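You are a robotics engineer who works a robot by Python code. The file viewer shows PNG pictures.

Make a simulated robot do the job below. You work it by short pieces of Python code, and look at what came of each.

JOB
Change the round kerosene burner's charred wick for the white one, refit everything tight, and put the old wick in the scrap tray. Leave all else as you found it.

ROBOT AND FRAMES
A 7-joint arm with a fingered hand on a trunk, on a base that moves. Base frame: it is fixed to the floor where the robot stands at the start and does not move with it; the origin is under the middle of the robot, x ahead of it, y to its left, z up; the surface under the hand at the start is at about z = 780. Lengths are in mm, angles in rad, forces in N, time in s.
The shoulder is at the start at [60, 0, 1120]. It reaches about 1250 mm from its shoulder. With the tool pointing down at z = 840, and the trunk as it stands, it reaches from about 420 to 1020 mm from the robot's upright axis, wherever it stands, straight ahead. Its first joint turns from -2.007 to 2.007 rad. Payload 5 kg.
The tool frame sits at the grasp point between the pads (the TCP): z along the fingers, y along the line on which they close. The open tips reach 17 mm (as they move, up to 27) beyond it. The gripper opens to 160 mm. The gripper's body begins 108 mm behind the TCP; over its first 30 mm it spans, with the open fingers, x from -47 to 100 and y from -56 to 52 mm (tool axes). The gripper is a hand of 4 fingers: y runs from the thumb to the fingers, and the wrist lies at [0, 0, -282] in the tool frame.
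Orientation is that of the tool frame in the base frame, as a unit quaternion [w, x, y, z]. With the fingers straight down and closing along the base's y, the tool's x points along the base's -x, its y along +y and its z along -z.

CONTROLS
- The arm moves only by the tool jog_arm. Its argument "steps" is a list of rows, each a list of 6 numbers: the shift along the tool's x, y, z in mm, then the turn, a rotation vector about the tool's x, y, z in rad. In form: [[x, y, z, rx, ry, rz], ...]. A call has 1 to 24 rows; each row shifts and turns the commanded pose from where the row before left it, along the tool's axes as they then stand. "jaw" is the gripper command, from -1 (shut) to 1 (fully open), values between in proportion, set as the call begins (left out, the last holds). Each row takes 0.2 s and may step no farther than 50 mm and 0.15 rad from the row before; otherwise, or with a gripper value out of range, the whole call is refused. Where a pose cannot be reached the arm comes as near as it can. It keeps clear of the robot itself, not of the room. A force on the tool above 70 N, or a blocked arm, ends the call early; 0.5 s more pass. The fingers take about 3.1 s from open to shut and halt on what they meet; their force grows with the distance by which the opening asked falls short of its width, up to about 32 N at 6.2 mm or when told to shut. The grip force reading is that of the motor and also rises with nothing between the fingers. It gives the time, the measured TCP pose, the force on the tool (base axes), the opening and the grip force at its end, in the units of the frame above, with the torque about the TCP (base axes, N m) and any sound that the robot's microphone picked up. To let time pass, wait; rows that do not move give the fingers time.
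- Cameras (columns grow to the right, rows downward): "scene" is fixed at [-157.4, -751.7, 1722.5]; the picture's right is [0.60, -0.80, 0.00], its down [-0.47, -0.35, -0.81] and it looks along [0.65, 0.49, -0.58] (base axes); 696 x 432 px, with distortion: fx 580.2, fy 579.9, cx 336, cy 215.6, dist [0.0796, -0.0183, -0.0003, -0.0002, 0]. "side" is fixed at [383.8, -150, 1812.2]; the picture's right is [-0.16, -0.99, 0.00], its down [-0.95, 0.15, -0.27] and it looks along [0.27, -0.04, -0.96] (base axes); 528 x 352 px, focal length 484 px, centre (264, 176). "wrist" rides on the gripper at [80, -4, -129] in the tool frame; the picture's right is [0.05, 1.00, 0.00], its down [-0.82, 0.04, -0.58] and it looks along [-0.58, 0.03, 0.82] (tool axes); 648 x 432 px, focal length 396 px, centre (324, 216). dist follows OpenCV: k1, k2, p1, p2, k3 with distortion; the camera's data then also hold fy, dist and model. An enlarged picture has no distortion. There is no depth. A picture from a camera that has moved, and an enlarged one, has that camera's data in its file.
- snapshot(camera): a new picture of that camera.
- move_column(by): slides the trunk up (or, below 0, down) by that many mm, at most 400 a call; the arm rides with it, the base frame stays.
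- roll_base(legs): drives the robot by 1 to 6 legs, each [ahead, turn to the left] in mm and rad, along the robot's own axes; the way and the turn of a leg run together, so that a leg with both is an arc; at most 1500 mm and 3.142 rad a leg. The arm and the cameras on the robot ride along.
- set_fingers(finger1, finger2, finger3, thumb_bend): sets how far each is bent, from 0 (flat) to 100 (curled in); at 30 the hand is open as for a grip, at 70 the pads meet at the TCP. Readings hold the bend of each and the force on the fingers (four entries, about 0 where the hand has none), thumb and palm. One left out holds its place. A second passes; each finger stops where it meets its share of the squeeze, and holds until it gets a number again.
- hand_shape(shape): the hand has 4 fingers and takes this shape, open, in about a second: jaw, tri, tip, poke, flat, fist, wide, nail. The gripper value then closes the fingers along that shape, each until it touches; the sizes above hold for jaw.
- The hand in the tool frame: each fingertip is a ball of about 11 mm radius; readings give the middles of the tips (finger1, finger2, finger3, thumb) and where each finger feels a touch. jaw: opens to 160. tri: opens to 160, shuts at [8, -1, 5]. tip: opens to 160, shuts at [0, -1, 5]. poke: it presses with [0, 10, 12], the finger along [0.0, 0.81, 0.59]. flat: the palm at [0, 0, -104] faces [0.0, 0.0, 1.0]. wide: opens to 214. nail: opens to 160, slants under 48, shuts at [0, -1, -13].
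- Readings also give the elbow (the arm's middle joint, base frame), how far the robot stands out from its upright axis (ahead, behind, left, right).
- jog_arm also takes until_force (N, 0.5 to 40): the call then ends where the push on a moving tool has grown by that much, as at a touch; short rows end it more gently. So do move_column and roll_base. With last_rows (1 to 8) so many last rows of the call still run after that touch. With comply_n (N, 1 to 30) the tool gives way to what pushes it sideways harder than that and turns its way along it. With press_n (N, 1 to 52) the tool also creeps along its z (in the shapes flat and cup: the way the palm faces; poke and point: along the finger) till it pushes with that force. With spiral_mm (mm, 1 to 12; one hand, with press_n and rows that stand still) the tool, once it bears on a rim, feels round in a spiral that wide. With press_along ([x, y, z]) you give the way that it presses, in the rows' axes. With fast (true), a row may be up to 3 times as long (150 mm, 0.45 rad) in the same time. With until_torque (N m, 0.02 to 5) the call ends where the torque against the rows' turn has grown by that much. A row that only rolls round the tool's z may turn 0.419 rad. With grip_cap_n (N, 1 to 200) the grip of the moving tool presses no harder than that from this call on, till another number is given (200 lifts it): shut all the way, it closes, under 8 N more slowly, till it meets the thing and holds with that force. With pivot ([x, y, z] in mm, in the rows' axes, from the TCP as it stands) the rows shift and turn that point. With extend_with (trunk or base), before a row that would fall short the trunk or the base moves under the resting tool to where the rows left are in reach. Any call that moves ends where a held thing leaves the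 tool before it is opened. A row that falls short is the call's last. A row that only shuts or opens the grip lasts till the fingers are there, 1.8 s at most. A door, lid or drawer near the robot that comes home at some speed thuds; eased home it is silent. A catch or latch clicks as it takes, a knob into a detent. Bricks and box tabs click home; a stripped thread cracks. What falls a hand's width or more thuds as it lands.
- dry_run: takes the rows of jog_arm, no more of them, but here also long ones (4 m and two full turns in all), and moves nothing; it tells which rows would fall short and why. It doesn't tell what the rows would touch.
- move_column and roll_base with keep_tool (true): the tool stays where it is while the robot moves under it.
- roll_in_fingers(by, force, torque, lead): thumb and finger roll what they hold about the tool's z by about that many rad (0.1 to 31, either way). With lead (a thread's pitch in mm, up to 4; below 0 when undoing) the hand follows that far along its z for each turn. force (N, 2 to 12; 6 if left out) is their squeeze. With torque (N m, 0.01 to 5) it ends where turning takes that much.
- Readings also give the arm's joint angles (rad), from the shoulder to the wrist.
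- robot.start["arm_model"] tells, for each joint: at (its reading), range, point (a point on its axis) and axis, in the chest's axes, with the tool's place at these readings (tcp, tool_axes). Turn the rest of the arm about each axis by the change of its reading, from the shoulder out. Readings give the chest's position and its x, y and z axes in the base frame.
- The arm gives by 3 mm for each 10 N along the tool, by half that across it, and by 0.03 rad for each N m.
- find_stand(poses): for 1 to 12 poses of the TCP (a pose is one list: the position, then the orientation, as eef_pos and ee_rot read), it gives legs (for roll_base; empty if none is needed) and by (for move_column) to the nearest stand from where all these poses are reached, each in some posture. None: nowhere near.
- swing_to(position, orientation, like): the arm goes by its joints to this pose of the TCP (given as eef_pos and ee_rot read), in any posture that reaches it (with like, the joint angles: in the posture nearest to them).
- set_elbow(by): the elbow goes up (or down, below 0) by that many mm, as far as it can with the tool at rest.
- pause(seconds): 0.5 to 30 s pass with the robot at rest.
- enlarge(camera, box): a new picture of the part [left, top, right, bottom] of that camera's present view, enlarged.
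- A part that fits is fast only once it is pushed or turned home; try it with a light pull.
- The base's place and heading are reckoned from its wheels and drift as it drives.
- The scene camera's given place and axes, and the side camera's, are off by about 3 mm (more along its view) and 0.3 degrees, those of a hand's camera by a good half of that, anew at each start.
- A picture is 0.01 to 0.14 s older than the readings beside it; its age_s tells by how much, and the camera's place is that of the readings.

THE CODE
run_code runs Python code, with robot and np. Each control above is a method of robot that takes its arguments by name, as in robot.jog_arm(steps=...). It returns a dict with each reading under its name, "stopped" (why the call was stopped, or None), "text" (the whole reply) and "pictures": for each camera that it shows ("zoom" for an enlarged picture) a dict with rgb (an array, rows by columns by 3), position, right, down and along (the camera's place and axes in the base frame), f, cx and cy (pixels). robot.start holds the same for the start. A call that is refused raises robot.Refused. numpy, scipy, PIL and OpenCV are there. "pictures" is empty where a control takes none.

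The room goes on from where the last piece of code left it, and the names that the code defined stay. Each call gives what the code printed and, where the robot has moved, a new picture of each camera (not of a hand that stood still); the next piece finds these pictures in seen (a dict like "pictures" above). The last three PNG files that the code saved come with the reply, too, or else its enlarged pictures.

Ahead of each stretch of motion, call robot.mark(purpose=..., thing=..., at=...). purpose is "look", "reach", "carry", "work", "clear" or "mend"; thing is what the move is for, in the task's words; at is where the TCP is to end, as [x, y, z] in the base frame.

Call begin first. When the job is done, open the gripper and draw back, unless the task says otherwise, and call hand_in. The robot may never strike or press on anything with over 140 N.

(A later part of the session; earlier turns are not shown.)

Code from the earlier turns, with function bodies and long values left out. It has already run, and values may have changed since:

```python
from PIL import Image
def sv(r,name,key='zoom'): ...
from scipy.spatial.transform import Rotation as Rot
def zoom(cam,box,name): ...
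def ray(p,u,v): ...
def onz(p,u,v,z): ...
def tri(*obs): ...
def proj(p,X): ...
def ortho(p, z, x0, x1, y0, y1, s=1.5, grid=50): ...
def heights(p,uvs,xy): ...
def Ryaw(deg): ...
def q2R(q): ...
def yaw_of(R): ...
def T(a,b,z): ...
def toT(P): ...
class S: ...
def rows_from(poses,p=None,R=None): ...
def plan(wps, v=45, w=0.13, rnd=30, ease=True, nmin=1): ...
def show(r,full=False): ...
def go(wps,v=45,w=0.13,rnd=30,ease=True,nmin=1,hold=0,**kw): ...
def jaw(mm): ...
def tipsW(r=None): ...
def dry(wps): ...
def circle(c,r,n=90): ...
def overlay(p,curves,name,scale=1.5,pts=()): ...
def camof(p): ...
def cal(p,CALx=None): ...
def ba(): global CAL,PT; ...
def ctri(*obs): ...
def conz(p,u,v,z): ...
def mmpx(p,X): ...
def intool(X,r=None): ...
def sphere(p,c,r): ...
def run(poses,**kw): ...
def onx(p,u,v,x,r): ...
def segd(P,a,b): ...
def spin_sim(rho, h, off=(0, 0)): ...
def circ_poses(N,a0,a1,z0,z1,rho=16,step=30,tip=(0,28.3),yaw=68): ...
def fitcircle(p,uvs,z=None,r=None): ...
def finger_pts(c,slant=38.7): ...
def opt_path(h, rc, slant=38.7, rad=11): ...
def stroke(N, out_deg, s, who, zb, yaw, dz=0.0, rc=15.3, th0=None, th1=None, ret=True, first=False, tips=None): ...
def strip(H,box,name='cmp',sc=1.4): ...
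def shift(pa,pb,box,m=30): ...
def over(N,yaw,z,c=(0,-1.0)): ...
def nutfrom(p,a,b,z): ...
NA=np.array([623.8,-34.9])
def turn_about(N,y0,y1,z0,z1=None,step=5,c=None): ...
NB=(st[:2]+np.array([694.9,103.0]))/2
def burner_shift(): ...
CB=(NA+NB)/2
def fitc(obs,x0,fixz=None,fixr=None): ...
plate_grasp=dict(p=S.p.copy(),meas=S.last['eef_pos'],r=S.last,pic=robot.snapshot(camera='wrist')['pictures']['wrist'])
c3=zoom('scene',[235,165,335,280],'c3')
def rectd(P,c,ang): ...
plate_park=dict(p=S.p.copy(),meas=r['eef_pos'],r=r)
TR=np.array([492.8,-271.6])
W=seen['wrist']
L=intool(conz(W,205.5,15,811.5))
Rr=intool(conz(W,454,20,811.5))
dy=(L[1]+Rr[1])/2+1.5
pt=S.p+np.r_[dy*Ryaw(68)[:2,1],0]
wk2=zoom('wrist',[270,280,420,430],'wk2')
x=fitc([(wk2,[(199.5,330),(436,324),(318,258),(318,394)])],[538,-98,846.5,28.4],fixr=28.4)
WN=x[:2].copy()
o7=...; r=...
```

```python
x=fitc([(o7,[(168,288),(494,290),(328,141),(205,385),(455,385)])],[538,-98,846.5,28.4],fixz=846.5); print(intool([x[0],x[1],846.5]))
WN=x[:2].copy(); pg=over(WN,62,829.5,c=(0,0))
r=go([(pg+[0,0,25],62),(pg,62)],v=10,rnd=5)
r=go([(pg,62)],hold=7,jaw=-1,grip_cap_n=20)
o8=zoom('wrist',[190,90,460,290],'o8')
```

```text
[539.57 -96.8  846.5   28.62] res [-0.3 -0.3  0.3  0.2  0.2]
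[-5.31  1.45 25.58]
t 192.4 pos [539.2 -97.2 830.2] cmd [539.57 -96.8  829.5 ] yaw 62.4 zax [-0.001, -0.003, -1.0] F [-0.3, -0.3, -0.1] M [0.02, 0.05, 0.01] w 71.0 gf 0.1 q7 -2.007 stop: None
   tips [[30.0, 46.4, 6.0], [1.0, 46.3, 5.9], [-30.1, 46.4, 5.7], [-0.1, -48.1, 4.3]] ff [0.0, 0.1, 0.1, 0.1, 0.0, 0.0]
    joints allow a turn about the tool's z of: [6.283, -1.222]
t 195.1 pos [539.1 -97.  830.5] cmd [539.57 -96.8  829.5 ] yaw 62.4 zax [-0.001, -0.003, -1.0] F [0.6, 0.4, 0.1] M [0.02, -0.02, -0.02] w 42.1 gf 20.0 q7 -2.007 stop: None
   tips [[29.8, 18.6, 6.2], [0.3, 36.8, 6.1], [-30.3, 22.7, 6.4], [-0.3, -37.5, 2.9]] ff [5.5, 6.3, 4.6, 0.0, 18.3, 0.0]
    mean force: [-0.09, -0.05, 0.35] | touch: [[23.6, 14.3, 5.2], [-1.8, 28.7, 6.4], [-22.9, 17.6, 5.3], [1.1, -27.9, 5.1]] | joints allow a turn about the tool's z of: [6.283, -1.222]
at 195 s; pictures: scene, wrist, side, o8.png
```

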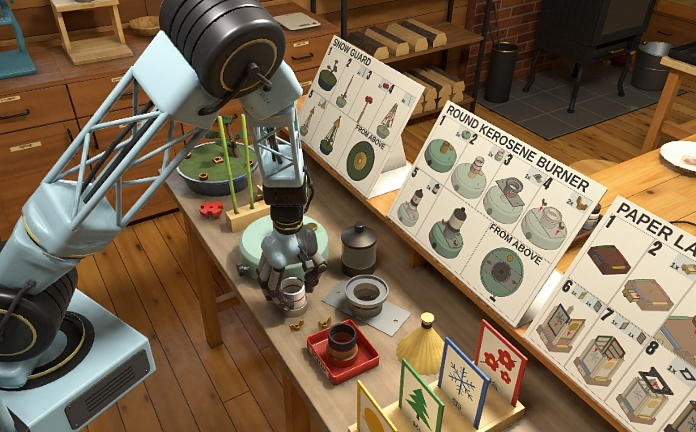

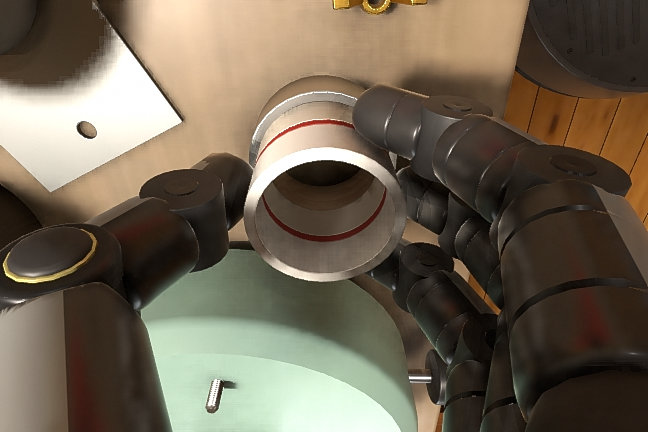

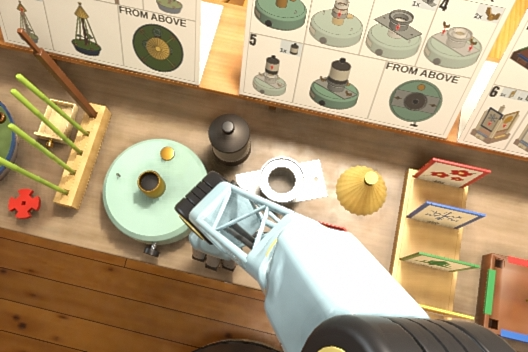

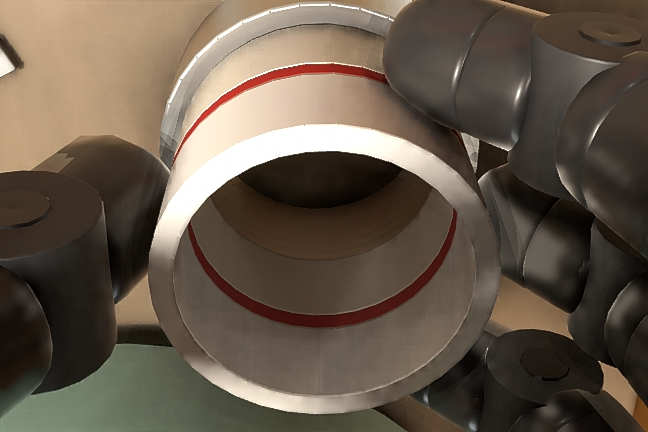

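```python
robot.mark(purpose='carry',thing='white wick',at=[657.3,33.8,900])
r=go([(np.r_[S.p[:2],966],62),([657.3,33.8,968],62),([657.3,33.8,954],62)],v=32,rnd=40,hold=1)
o9=zoom('wrist',[190,40,460,290],'o9'); u3=zoom('scene',[255,180,315,250],'u3')
```

```text
t 198.0 pos [657.3  34.2 955.4] cmd [657.3  33.8 954. ] yaw 62.3 zax [0.0, 0.0, -1.0] F [0.2, -0.1, -0.6] M [0.0, 0.02, 0.02] w 41.8 gf 20.3 q7 -2.016 stop: None
   tips [[29.8, 18.6, 6.2], [0.3, 36.8, 6.1], [-30.3, 22.7, 6.4], [0.2, -37.0, 3.5]] ff [6.0, 6.6, 5.1, 0.1, 18.3, 0.0]
    touch: [[23.9, 14.0, 6.2], [-1.3, 28.7, 6.0], [-22.5, 18.6, 5.7], [0.3, -28.1, 3.6]] | joints allow a turn about the tool's z of: [6.283, -1.396]
at 198 s; pictures: scene, wrist, side, o9.png, u3.png
```

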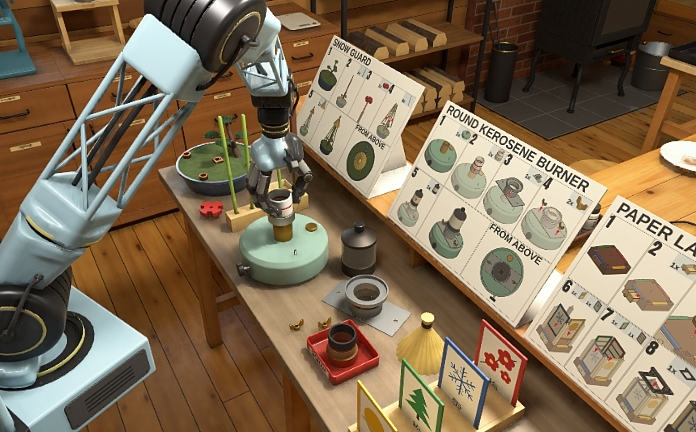

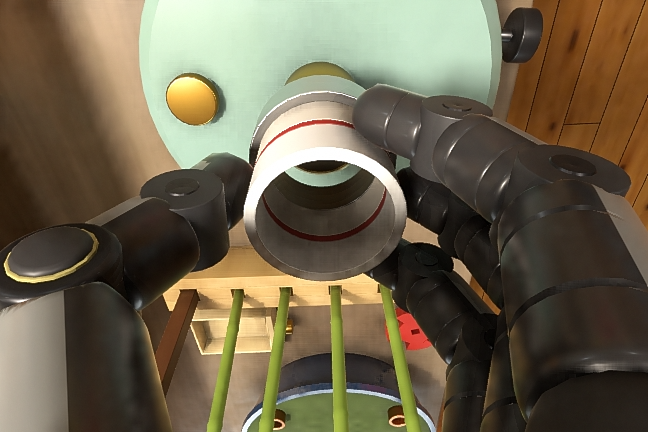

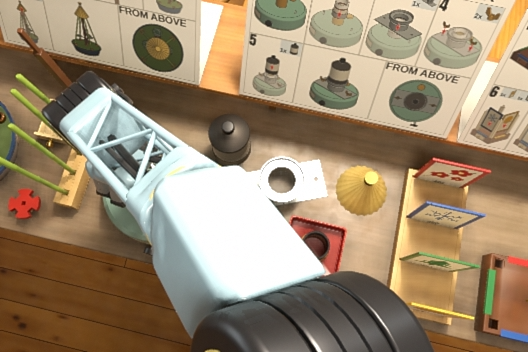

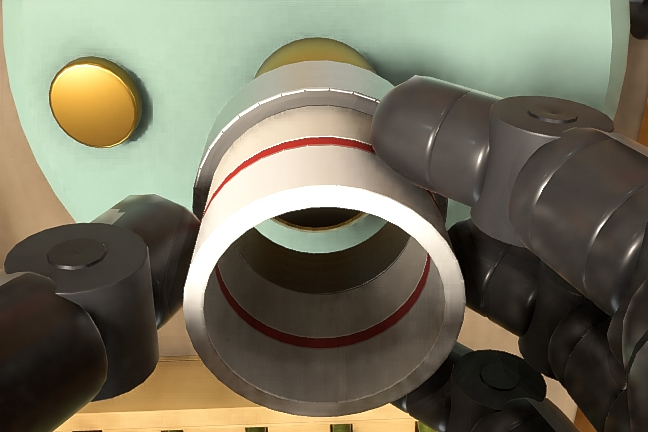

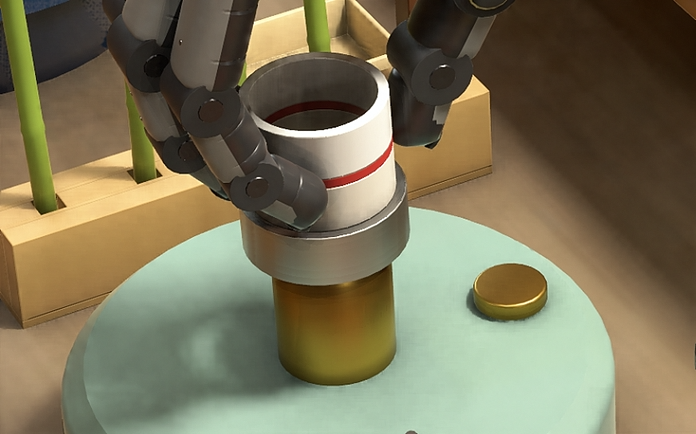

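```python
r=go([([657.6,33.5,946],62),([657.6,33.5,895],62)],v=3.5,rnd=2,ease=False,until_force=6)
u4=zoom('scene',[255,200,315,255],'u4')
```

```text
t 202.1 pos [658.4  34.1 899.6] cmd [657.6  33.5 899.6] yaw 62.3 zax [0.0, 0.0, -1.0] F [0.3, -0.2, 2.7] M [0.06, 0.05, 0.04] w 41.0 gf 19.7 q7 -1.962 stop: stopped in row 17: the force on the tool changed by as much as was asked; the commanded pose now lies on the row's line, as far along as the tool got
   tips [[29.8, 18.6, 6.2], [-0.9, 35.8, 6.7], [-29.5, 20.2, 5.9], [0.3, -38.3, 3.5]] ff [6.7, 6.9, 5.0, 0.0, 18.7, 0.0]
    touch: [[24.4, 13.4, 6.9], [-0.9, 27.5, 5.2], [-22.8, 17.4, 6.4], [1.3, -28.4, 3.5]] | joints allow a turn about the tool's z of: [6.283, -1.396] | stopped in row 17: the force on the tool changed by as much as was asked; the commanded pose now lies on the row's line, as far along as the tool got
at 202 s; pictures: scene, wrist, side, u4.png
```

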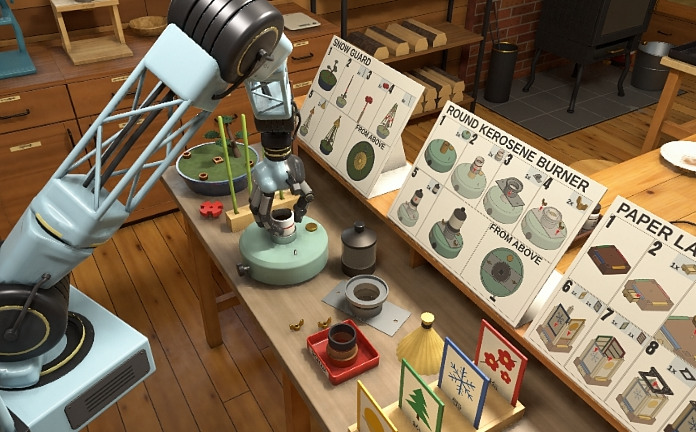

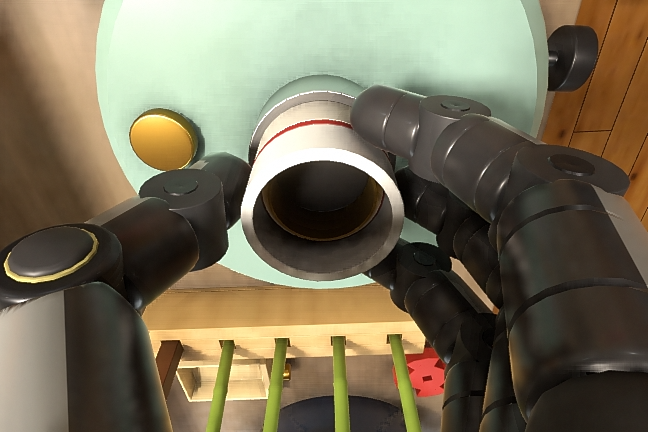

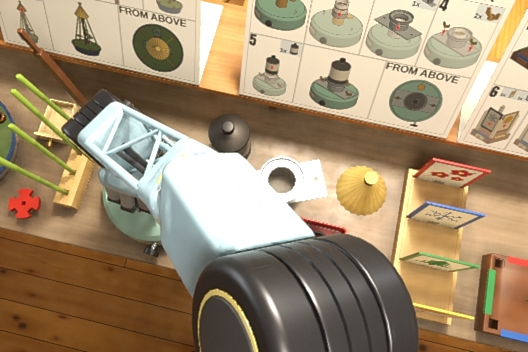

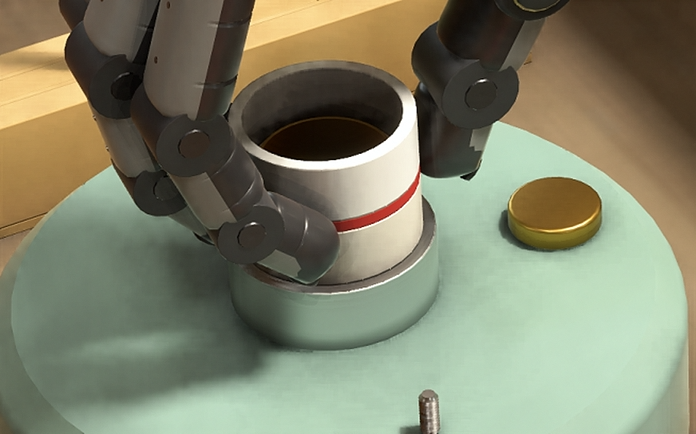

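```python
robot.mark(purpose='work',thing='white wick',at=[657.8,33.8,899])
S.p[:2]=S.p[:2]; z0=S.p[2]
r=go([(S.p+[0,0,-6],62)],v=1.2,ease=False,until_force=11,hold=2)
u5=zoom('scene',[255,200,315,255],'u5'); print(shift(u4,u5,(330,290,440,360)))
r=go([(np.r_[S.p[:2],z0+2.4],62)],v=1.5,ease=False,hold=3)
u6=zoom('scene',[255,200,315,255],'u6'); print(shift(u4,u6,(330,290,440,360)))
```

```text
t 203.9 pos [658.4  34.1 899.5] cmd [657.6  33.5 893.6] yaw 62.3 zax [0.0, 0.0, -1.0] F [0.6, -0.7, 3.3] M [0.02, 0.04, -0.02] w 41.0 gf 20.3 q7 -1.962 stop: stopped in row 6: the force on the tool changed by as much as was asked; the commanded pose now lies on the row's line, as far along as the tool got
   tips [[29.8, 18.6, 6.2], [-0.9, 35.8, 6.7], [-29.5, 20.2, 5.9], [0.3, -38.3, 3.5]] ff [6.9, 6.9, 5.4, 0.1, 18.9, 0.0]
    touch: [[23.0, 13.3, 6.5], [-1.0, 27.8, 6.0], [-23.4, 17.4, 6.8], [0.8, -27.6, 4.0]] | joints allow a turn about the tool's z of: [6.283, -1.396] | stopped in row 6: the force on the tool changed by as much as was asked; the commanded pose now lies on the row's line, as far along as the tool got
[0.02 0.04 1.  ]
t 205.7 pos [658.   34.3 906.9] cmd [657.6  33.5 902. ] yaw 62.3 zax [0.0, 0.0, -1.0] F [0.5, 0.1, -1.1] M [-0.03, 0.03, 0.03] w 41.0 gf 20.3 q7 -1.969 stop: None
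   tips [[29.8, 18.6, 6.2], [-0.9, 35.8, 6.7], [-29.5, 20.2, 5.9], [0.3, -38.3, 3.5]] ff [6.9, 6.7, 5.3, 0.0, 17.8, 0.1]
    mean force: [0.13, -0.38, -0.44] | touch: [[24.0, 13.7, 6.9], [-0.8, 27.8, 6.6], [-24.0, 16.8, 6.0], [1.7, -27.6, 4.1]] | joints allow a turn about the tool's z of: [6.283, -1.396]
[-5.06 -4.91  0.76]
at 206 s; pictures: scene, wrist, side, u5.png, u6.png
```

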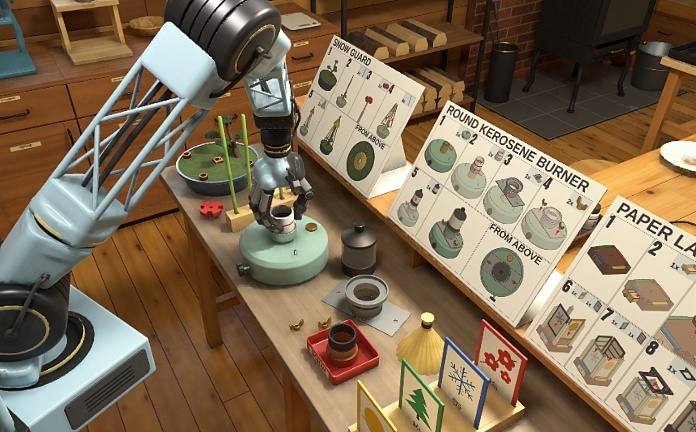

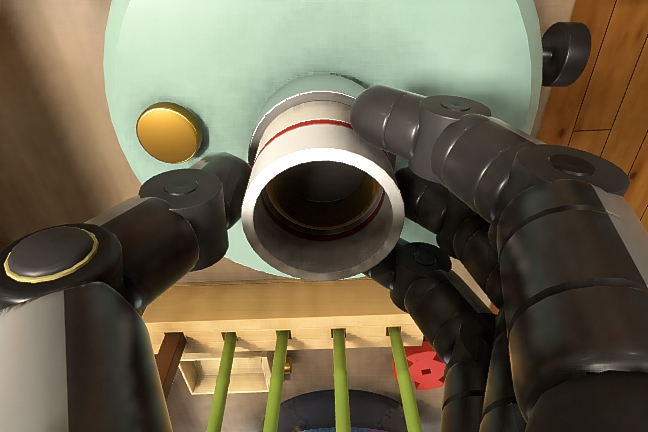

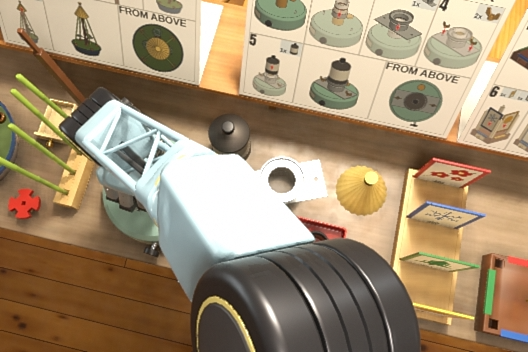

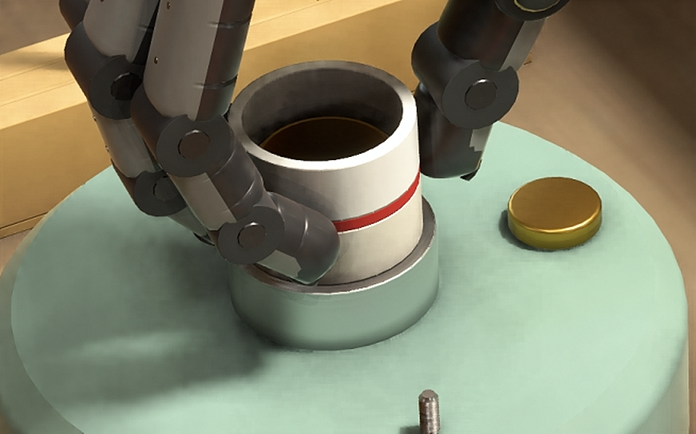

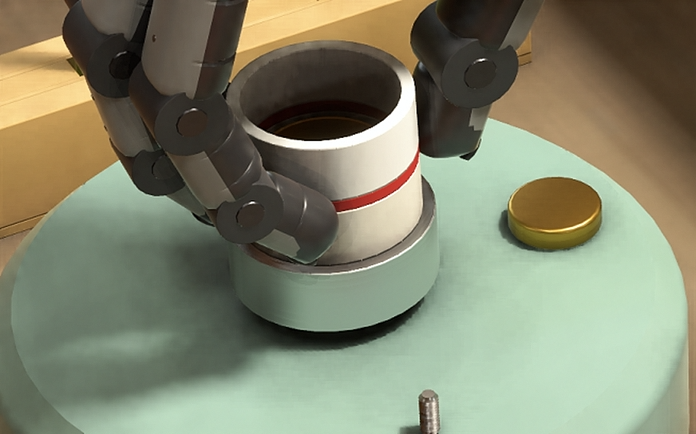

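```python
def run(poses,**kw):
    import re
    rows=rows_from(poses); assert len(rows)<=24,len(rows)
    r=robot.jog_arm(steps=rows,**kw)
    if r['stopped'] and 'lies on the row' in r['stopped']:
        k=int(re.search(r'row (\d+)',r['stopped']).group(1)); allp=[(S.p,S.R)]+list(poses)
        m=np.array(r['eef_pos']); Rm=q2R(r['ee_rot'])
        while k>1 and np.linalg.norm(allp[k][0]-allp[k-1][0])<1e-3 and np.allclose(allp[k][1],allp[k-1][1]): k-=1
        a,b=allp[k-1],allp[k]; d=b[0]-a[0]
        S.p=a[0]+d*((m-a[0])@d)/(d@d) if d@d>0.1 else a[0]
        w=Rot.from_matrix(b[1]@a[1].T).as_rotvec()
        S.R=Rot.from_rotvec(w*(Rot.from_matrix(Rm@a[1].T).as_rotvec()@w)/(w@w)).as_matrix()@a[1] if w@w>1e-6 else a[1]
    elif r['stopped'] or any(k in kw for k in ('press_n','comply_n')):
        S.p=np.array(r['eef_pos'],float); S.R=q2R(r['ee_rot'])
    else: S.p,S.R=poses[-1]
    return show(r)
S.p[2]=907.2
r=go([(np.r_[S.p[:2],891],62)],v=2,ease=False,until_force=14)
u5=zoom('scene',[255,200,315,255],'u5'); print(shift(u4,u5,(330,290,440,360)))
```

```text
t 208.0 pos [657.5  33.9 898.9] cmd [657.6  33.5 898.9] yaw 62.3 zax [0.0, 0.0, -1.0] F [-0.4, -1.1, 3.4] M [0.01, 0.07, -0.01] w 40.8 gf 20.1 q7 -1.963 stop: stopped in row 9: the force on the tool changed by as much as was asked; the commanded pose now lies on the row's line, as far along as the tool got
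   tips [[29.8, 18.6, 6.2], [-0.9, 35.8, 6.7], [-29.5, 20.2, 5.9], [0.3, -38.3, 3.5]] ff [7.4, 7.0, 5.6, 0.1, 19.0, 0.0]
    touch: [[23.7, 14.4, 6.0], [-1.5, 28.3, 5.9], [-22.8, 17.4, 6.2], [1.2, -28.0, 3.8]] | joints allow a turn about the tool's z of: [6.283, -1.396] | stopped in row 9: the force on the tool changed by as much as was asked; the commanded pose now lies on the row's line, as far along as the tool got
[ 0.05 -1.07  0.98]
at 208 s; pictures: scene, wrist, side, u5.png
```

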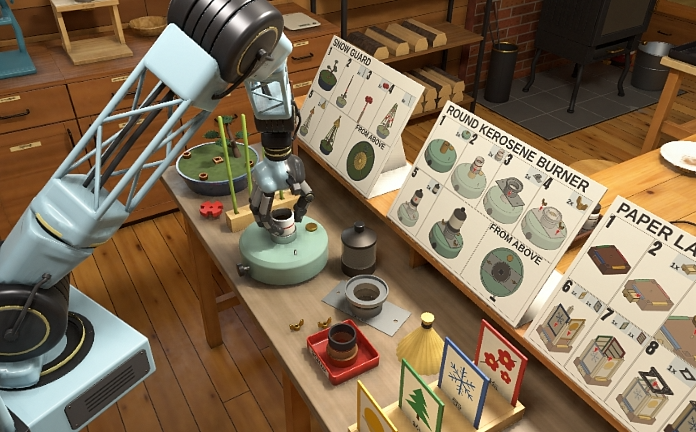

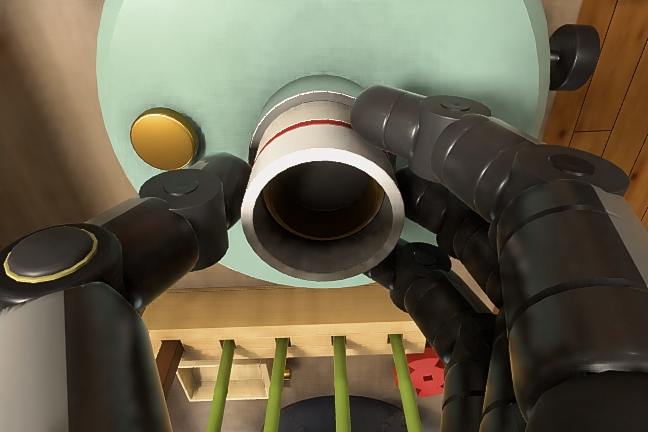

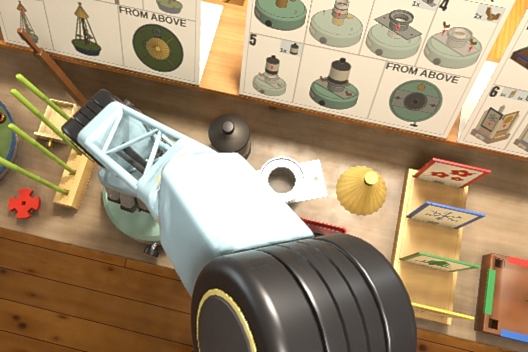

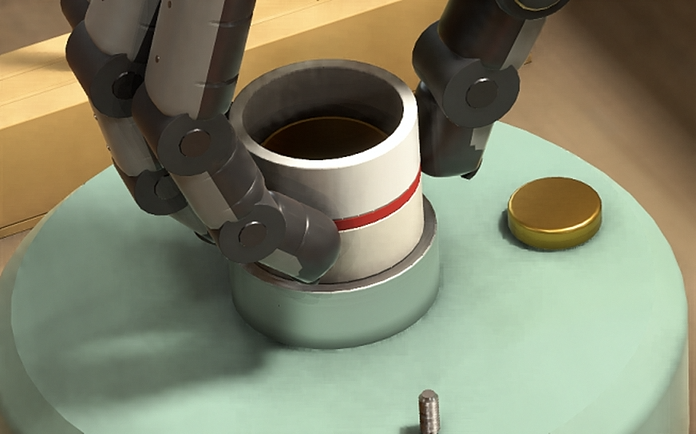

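```python
robot.mark(purpose='clear',thing='white wick',at=[657.6,33.5,960])
r=go([(S.p,62)],jaw=jaw(72))
if r['grip_width']>62:
    pp=plate_park['p']
    robot.mark(purpose='reach',thing='wick cover plate',at=pp.tolist())
    r=go([(np.r_[S.p[:2],968],62),(np.r_[pp[:2],955],92),(np.r_[pp[:2],865],92)],v=40,rnd=30,jaw=jaw(114))
    r=go([(pp,92)],v=12)
    u7=zoom('scene',[255,200,315,255],'u7'); u8=zoom('side',[110,150,200,215],'u8')
    print(shift(u5,u7,(330,290,440,360)))
    Wn=robot.snapshot(camera='wrist')['pictures']['wrist']; print(shift(plate_park['pic'],Wn,(230,40,400,130)),shift(plate_park['pic'],Wn,(230,200,400,290)))
```

```text
t 209.7 pos [657.3  34.3 899.5] cmd [657.6  33.5 898.9] yaw 62.3 zax [0.0, 0.0, -1.0] F [-0.2, 0.8, -0.4] M [-0.02, -0.03, 0.03] w 74.4 gf 0.1 q7 -1.96 stop: None
   tips [[30.7, 45.9, 5.7], [-0.9, 48.7, 5.5], [-30.0, 46.2, 5.9], [-1.1, -50.9, 4.6]] ff [0.0, 0.0, 0.1, 0.0, 0.1, 0.1]
    mean force: [0.16, -0.29, 1.45] | joints allow a turn about the tool's z of: [6.283, -1.396]
t 212.8 pos [ 637.3 -226.3  863.4] cmd [ 636.85 -227.53  865.  ] yaw 92.4 zax [0.003, 0.003, -1.0] F [-0.3, -0.9, 0.0] M [0.0, -0.01, -0.04] w 113.0 gf 0.2 q7 -2.817 stop: None
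   tips [[30.1, 68.1, 6.3], [0.1, 66.9, 7.0], [-29.7, 66.6, 6.2], [0.2, -69.1, 3.6]] ff [0.0, 0.0, 0.0, 0.1, 0.0, 0.1]
    joints allow a turn about the tool's z of: [6.283, -0.349]
t 214.1 pos [ 639.5 -227.1  835.6] cmd [ 636.85 -227.53  835.7 ] yaw 92.4 zax [0.003, 0.003, -1.0] F [-0.1, 0.8, -0.2] M [-0.03, -0.03, 0.03] w 113.0 gf 0.0 q7 -2.793 stop: None
   tips [[30.1, 68.1, 6.3], [0.1, 66.9, 7.0], [-29.7, 66.6, 6.2], [0.2, -69.1, 3.6]] ff [0.0, 0.0, 0.0, 0.1, 0.0, 0.0]
    joints allow a turn about the tool's z of: [6.283, -0.349]
[0.22 0.11 0.98]
[5.09 2.06 0.98] [4.16 1.98 0.99]
at 214 s; pictures: scene, wrist, side, u7.png, u8.png
```

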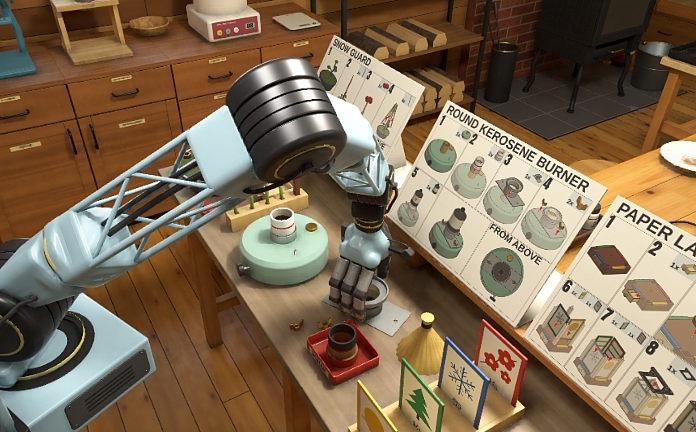

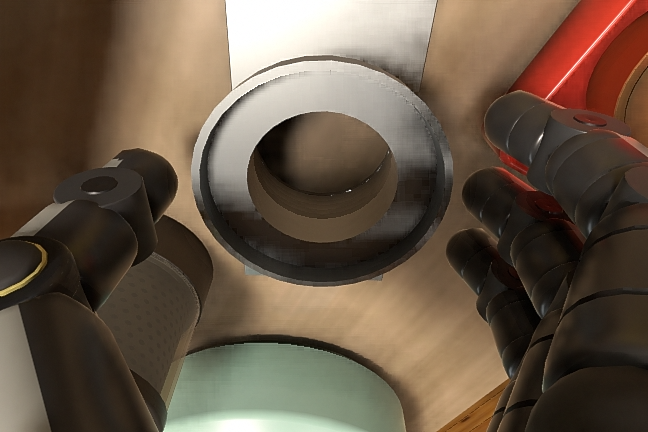

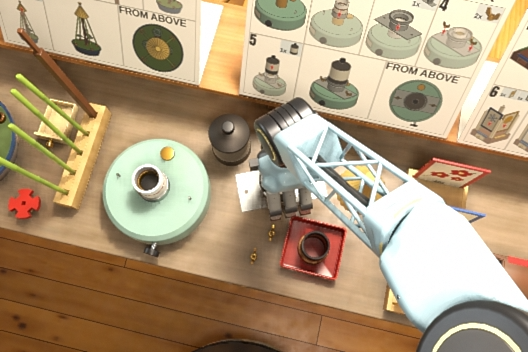

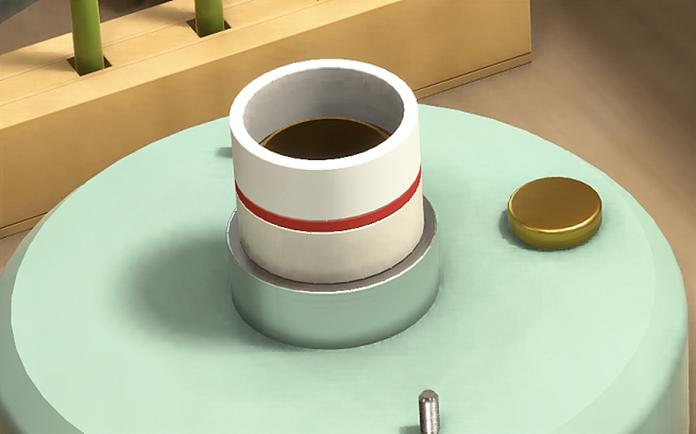

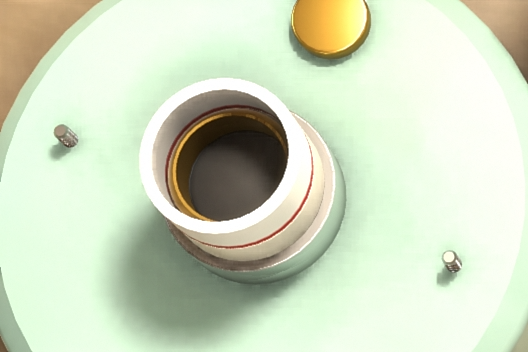

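```python
pg=S.p+Ryaw(92)@np.array([-0.4,1.6,0])
r=go([(pg,92)],hold=7,jaw=-1,grip_cap_n=20)
Wn=robot.snapshot(camera='wrist')['pictures']['wrist']
robot.mark(purpose='carry',thing='wick cover plate',at=[CB[0],CB[1],906])
if r['finger forces'][4]>12:
    r=go([(np.r_[pg[:2],990],92),([658.6,35.3,992],63),([658.6,35.3,984],63)],v=35,w=0.1,rnd=30,hold=1)
    v1=zoom('scene',[245,165,335,270],'v1'); Wm=seen['wrist']
```

```text
t 216.2 pos [ 636.5 -227.1  835.9] cmd [ 635.24 -227.19  835.7 ] yaw 92.4 zax [0.004, 0.002, -1.0] F [0.0, 0.7, -0.1] M [0.02, 0.02, -0.03] w 86.4 gf 18.1 q7 -2.791 stop: None
   tips [[29.6, 47.7, 5.9], [-0.6, 56.8, 6.3], [-30.6, 44.1, 6.6], [-0.4, -63.2, 3.6]] ff [0.5, 0.1, 1.1, 0.0, 2.0, 0.0]
    mean force: [-0.1, -0.05, 0.29] | touch: [[25.0, 38.8, 6.9], -, [-24.0, 37.4, 6.9], [2.4, -51.9, 2.5]] | joints allow a turn about the tool's z of: [6.283, -0.349]
at 216 s; pictures: scene, wrist, side
```

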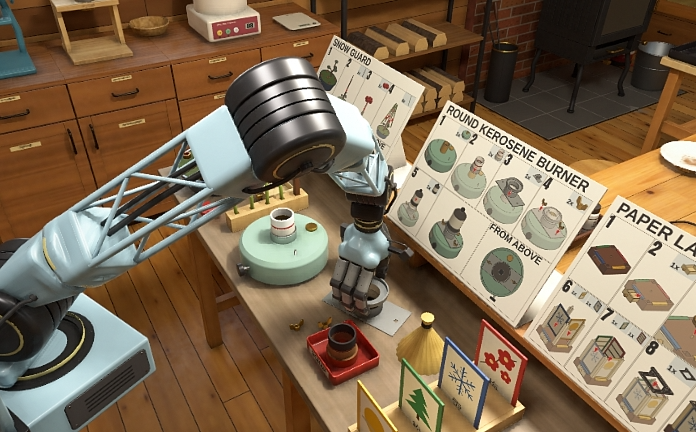

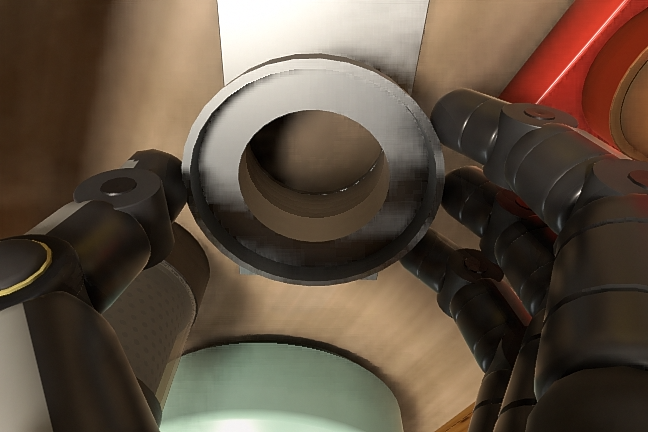

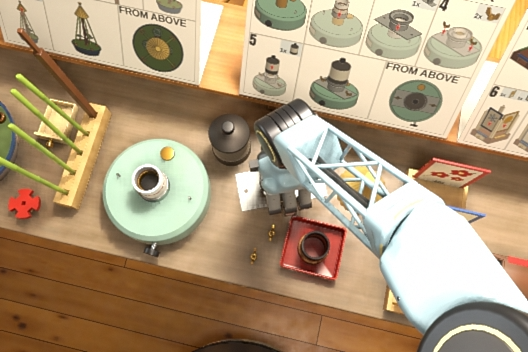

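```python
r=show(robot.pause(seconds=0.6))
if r['finger forces'][4]>12:
    r=go([(np.r_[pg[:2],990],92),([658.6,35.3,992],63),([658.6,35.3,984],63)],v=35,w=0.1,rnd=30,hold=1)
    v1=zoom('scene',[245,165,335,270],'v1'); v2=zoom('wrist',[170,0,470,300],'v2')
```

```text
t 216.8 pos [ 636.5 -227.2  835.7] cmd [ 635.24 -227.19  835.7 ] yaw 92.3 zax [0.001, 0.001, -1.0] F [-0.7, 0.3, -0.4] M [-0.02, 0.04, 0.02] w 84.3 gf 20.1 q7 -2.791 stop: None
   tips [[29.6, 47.1, 5.7], [0.1, 54.5, 5.4], [-30.3, 43.7, 5.9], [-0.4, -60.4, 3.7]] ff [7.9, 6.9, 7.1, 0.0, 20.6, 0.0]
    mean force: [0.29, -0.26, 0.12] | touch: [[25.4, 41.5, 7.0], [0.7, 47.0, 6.9], [-24.5, 37.0, 5.8], [1.9, -50.4, 2.6]]
t 219.9 pos [659.   34.9 983.1] cmd [658.6  35.3 984. ] yaw 63.4 zax [0.003, -0.001, -1.0] F [0.5, -0.1, -2.2] M [-0.01, 0.05, 0.01] w 84.0 gf 20.0 q7 -2.07 stop: None
   tips [[29.6, 47.1, 5.7], [0.1, 54.5, 5.4], [-30.3, 43.7, 5.9], [-0.3, -59.3, 4.2]] ff [8.0, 6.8, 7.4, 0.0, 20.2, 0.0]
    touch: [[24.6, 41.1, 7.6], [0.9, 47.0, 5.9], [-26.0, 38.2, 5.7], [2.0, -51.1, 2.8]] | joints allow a turn about the tool's z of: [6.283, -1.396]
at 220 s; pictures: scene, wrist, side, v1.png, v2.png
```

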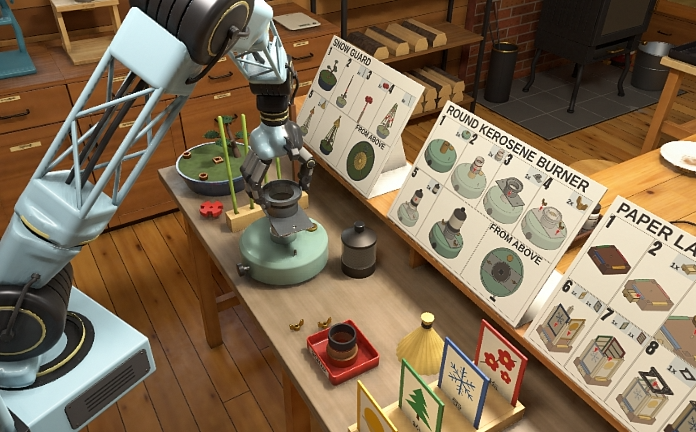

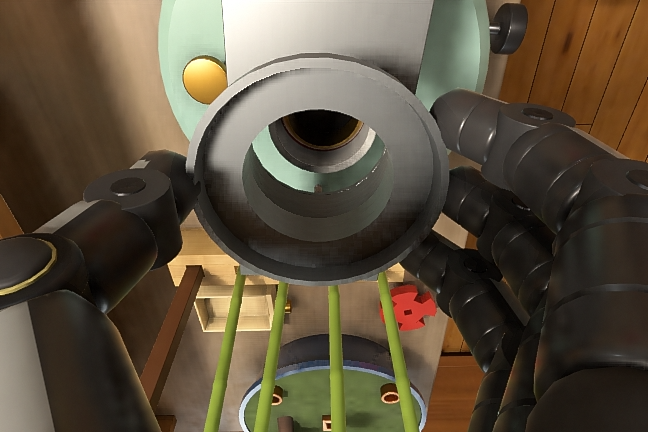

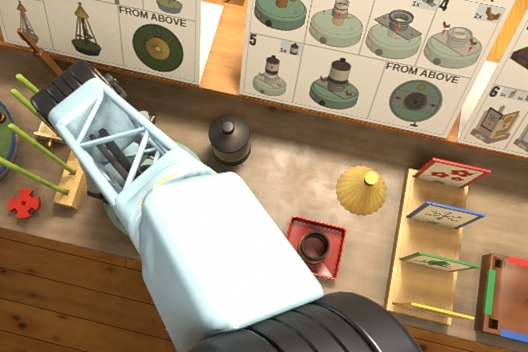

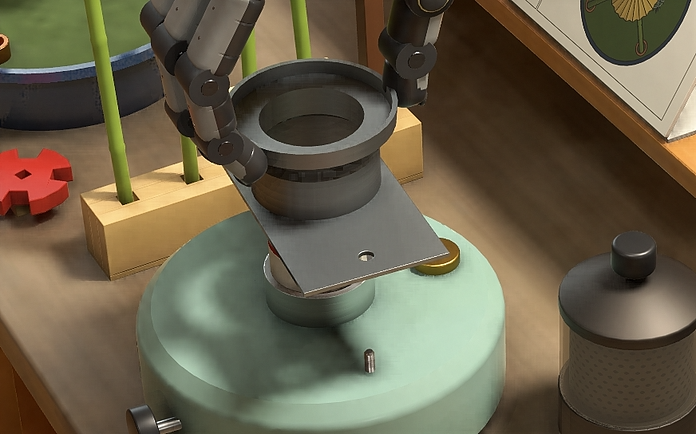

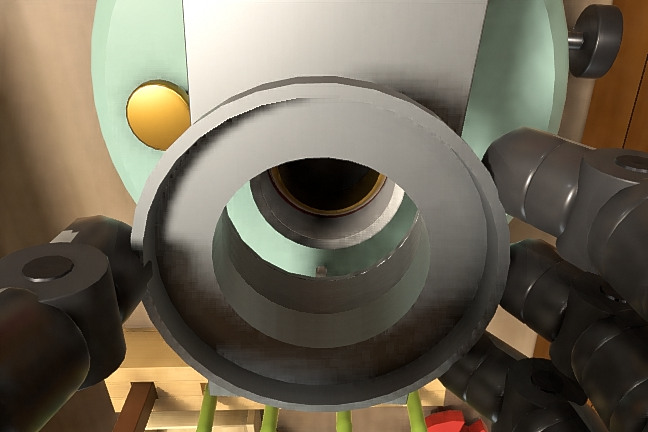

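```python
Wm=seen['wrist']; rm=S.last
def ontoolz(p,u,v,z,r):
    o,d=ray(cal(p),u,v); o=intool(o,r); d=d@q2R(r['ee_rot']); return o+d*(z-o[2])/d[2]
def edge_x(p,v,u0,w=6):
    g=p['rgb'][v-1:v+2,u0-w:u0+w+1].astype(float).mean(0); g=np.abs(np.diff(g,axis=0)).sum(1); k=g.argmax(); lo,hi=max(k-1,0),min(k+2,len(g))
    return u0-w+0.5+(np.arange(lo,hi)*g[lo:hi]).sum()/g[lo:hi].sum()
for nm,p,r_ in (('orig',plate_grasp['pic'],plate_grasp['r']),('now',Wm,rm)):
    L=[ontoolz(p,edge_x(p,v,int(221+v*0.07)),v,52.9,r_) for v in (4,20,36,52)]
    Rr=[ontoolz(p,edge_x(p,v,int(431-v*0.17)),v,52.9,r_) for v in (4,20,36,52)]
    print(nm,np.array(L)[:,:2].ravel(),np.array(Rr)[:,:2].ravel())
    Image.fromarray(p['rgb'][225:295,225:400]).resize((1050,420),Image.BICUBIC).save(nm+'.png')
zp=rm['eef_pos'][2]-52.9
print('hole',conz(v1,367,255,zp),'stud',conz(v1,369.5,351,864),'corners',conz(v1,305,292,zp),conz(v1,449,252,zp))
print('orig hole',conz(c3,378.5,226,991.2-52.9),'stud',conz(c3,386.5,321,864),'corners',conz(c3,324,262,991.2-52.9),conz(c3,455,223,991.2-52.9))
v3=zoom('scene',[275,215,320,262],'v3')
```

```text
orig [ 55.81 -44.36  49.89 -44.14  43.7  -44.32  37.25 -44.06] [59.95 41.09 54.04 41.78 47.84 41.74 41.35 41.53]
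now [ 56.12 -44.52  50.24 -44.35  44.09 -44.41  37.67 -44.61] [60.19 41.03 54.29 40.93 48.12 40.62 41.69 40.51]
hole [626.6  -33.65 930.2 ] stud [623.95 -33.82 864.  ] corners [581.14 -28.52 930.2 ] [655.83 -68.07 930.2 ]
orig hole [621.83 -33.77 938.3 ] stud [623.72 -34.08 864.  ] corners [575.75 -31.23 938.3 ] [651.67 -68.56 938.3 ]
at 220 s; pictures: orig.png, now.png, v3.png
```

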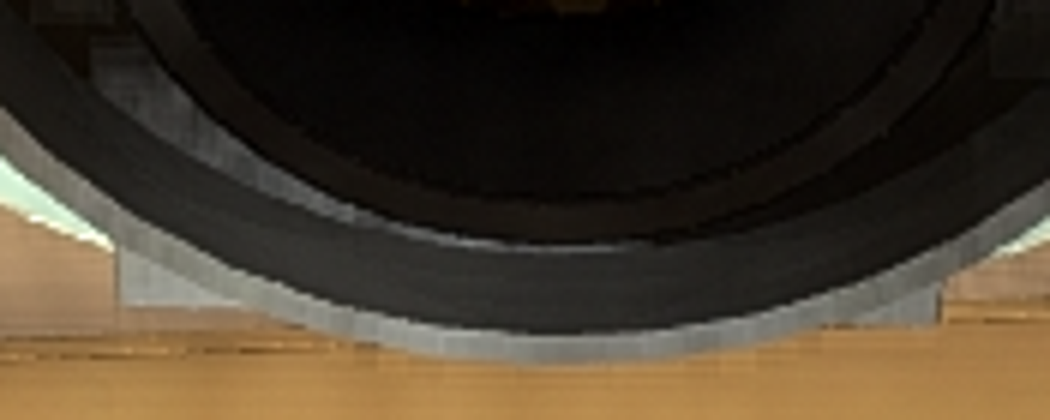

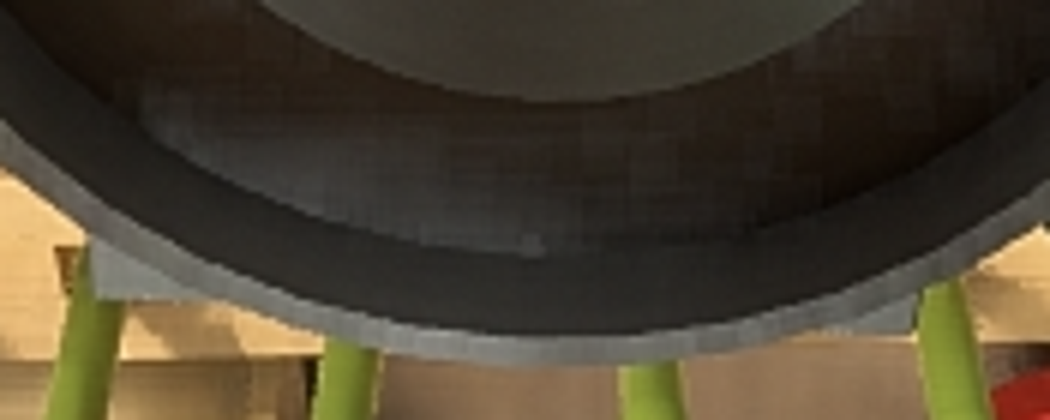

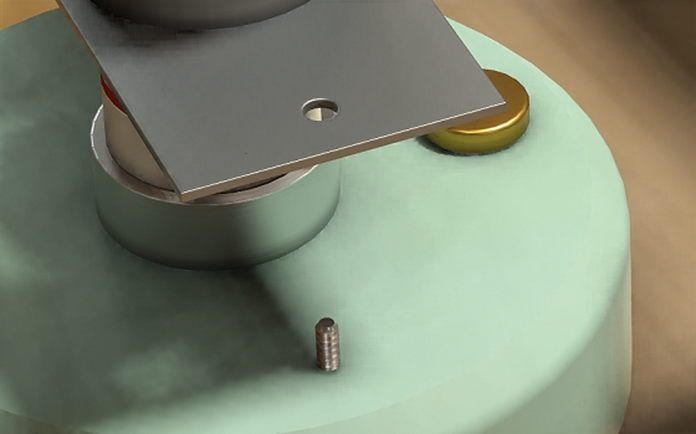

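```python
v4=zoom('wrist',[265,100,375,205],'v4')
print('corners',conz(v3,183,195,zp),conz(v3,506,103,zp),'hole',conz(v3,321,110,zp),'stud',conz(v3,326,322,864))
print('far corners',ontoolz(Wm,240.1,274.5,52.9,rm),ontoolz(Wm,377.1,280,52.9,rm),ontoolz(Wm,244.2,275.5,52.9,rm),ontoolz(Wm,381.2,278.6,52.9,rm))
print('far stud',intool(conz(v2,321,270,864)), intool(np.r_[NB,864]), 'near stud',intool(np.r_[NA,864]))
x=fitc([(v2,[(212,252),(429,260),(320,157),(320,348)])],[659,34,977,29.5],fixz=rm['eef_pos'][2]-5.7); print('bore',intool([x[0],x[1],977.4]))
```

```text
corners [579.65 -29.7  930.2 ] [655.22 -68.77 930.2 ] hole [625.66 -34.12 930.2 ] stud [623.73 -33.47 864.  ]
far corners [-94.15 -48.04  52.9 ] [-94.98  37.94  52.9 ] [-94.89 -45.55  52.9 ] [-93.65  40.37  52.9 ]
far stud [-68.81  -1.15 119.15] [-76.88  -0.48 119.15] near stud [ 78.25   0.6  119.05]
[660.62  31.81 977.    29.39] res [-0.2 -0.2  0.2  0.1]
bore [ 2.05 -2.82  5.71]
at 220 s; pictures: v4.png
```

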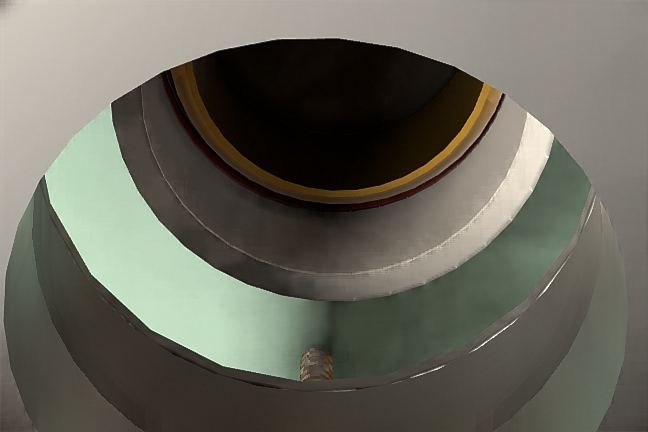

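```python
x=fitc([(v4,[(113,108),(160,222),(235,280),(335,301),(440,278),(510,225),(552,140)])],[659,34,916,28.4],fixz=916.5); print('wick',intool([x[0],x[1],916.5]))
pt=S.p+S.R@np.array([-0.7,2.8,0]); print(pt)
r=go([(np.r_[pt[:2],972],63.7),(np.r_[pt[:2],920],63.7)],v=5,rnd=3,until_force=4)
v5=zoom('scene',[275,225,320,272],'v5'); v6=zoom('wrist',[200,80,440,260],'v6')
```

```text
[659.73  34.25 916.    28.05] res [-0.   0.1  0.1 -0.2  0.   0.2 -0.1]
wick [ 0.29 -0.76 66.6 ]
[656.42  37.19 984.  ]
t 223.2 pos [656.3  36.8 919.1] cmd [656.42  37.19 920.  ] yaw 63.9 zax [0.003, 0.002, -1.0] F [0.2, 0.0, -1.6] M [0.04, 0.0, 0.0] w 84.0 gf 20.2 q7 -2.011 stop: None
   tips [[29.6, 47.1, 5.7], [0.1, 54.5, 5.4], [-30.3, 43.7, 5.9], [-0.3, -59.3, 4.2]] ff [8.1, 6.8, 7.5, 0.0, 20.1, 0.0]
    touch: [[24.9, 41.2, 7.1], [1.3, 47.0, 6.0], [-25.8, 37.9, 6.0], [1.6, -51.6, 3.2]] | joints allow a turn about the tool's z of: [6.283, -1.222]
at 223 s; pictures: scene, wrist, side, v5.png, v6.png
```

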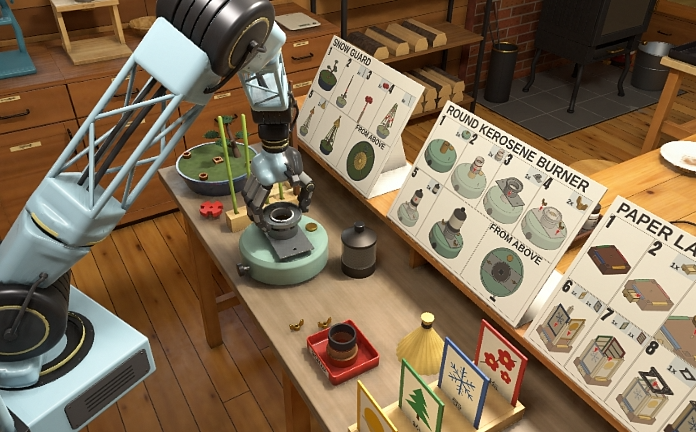

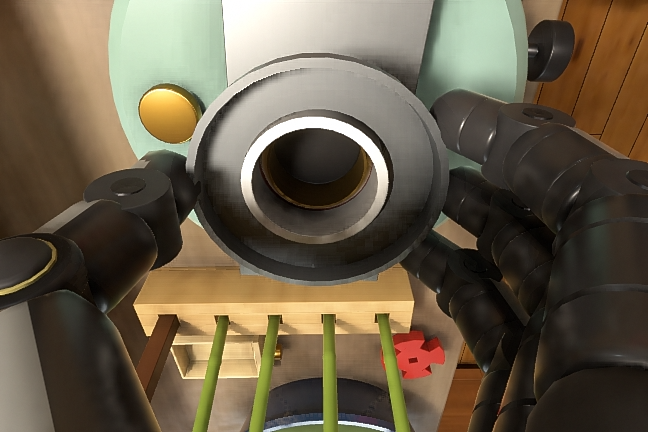

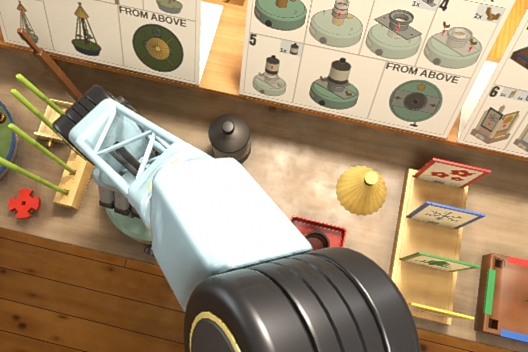

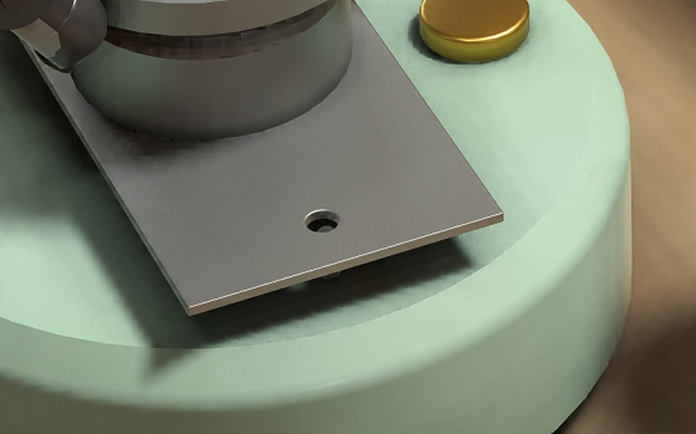

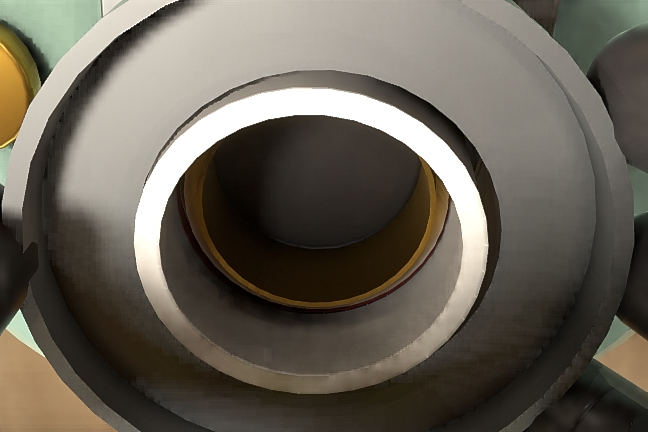

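```python
pt=S.p+S.R@np.array([0,-0.7,0])
r=go([(np.r_[pt[:2],917],63.6),(np.r_[pt[:2],900],63.6)],v=2,rnd=1,ease=False,until_force=6)
v5=zoom('scene',[275,225,320,272],'v5')
```

```text
t 226.0 pos [657.6  37.5 904.7] cmd [657.05  36.88 904.7 ] yaw 63.9 zax [0.002, 0.004, -1.0] F [0.1, -0.3, 0.7] M [0.01, 0.06, -0.04] w 83.8 gf 20.2 q7 -1.997 stop: stopped in row 11: the force on the tool changed by as much as was asked; the commanded pose now lies on the row's line, as far along as the tool got
   tips [[29.9, 46.4, 6.0], [0.1, 54.5, 5.4], [-30.3, 43.7, 5.9], [-0.2, -60.2, 4.6]] ff [8.6, 6.7, 7.8, 0.0, 20.8, 0.0]
    touch: [[25.4, 40.2, 6.8], [1.1, 46.7, 6.1], [-26.1, 36.9, 5.9], [1.9, -51.2, 3.3]] | joints allow a turn about the tool's z of: [6.283, -1.222] | stopped in row 11: the force on the tool changed by as much as was asked; the commanded pose now lies on the row's line, as far along as the tool got
at 226 s; pictures: scene, wrist, side, v5.png
```

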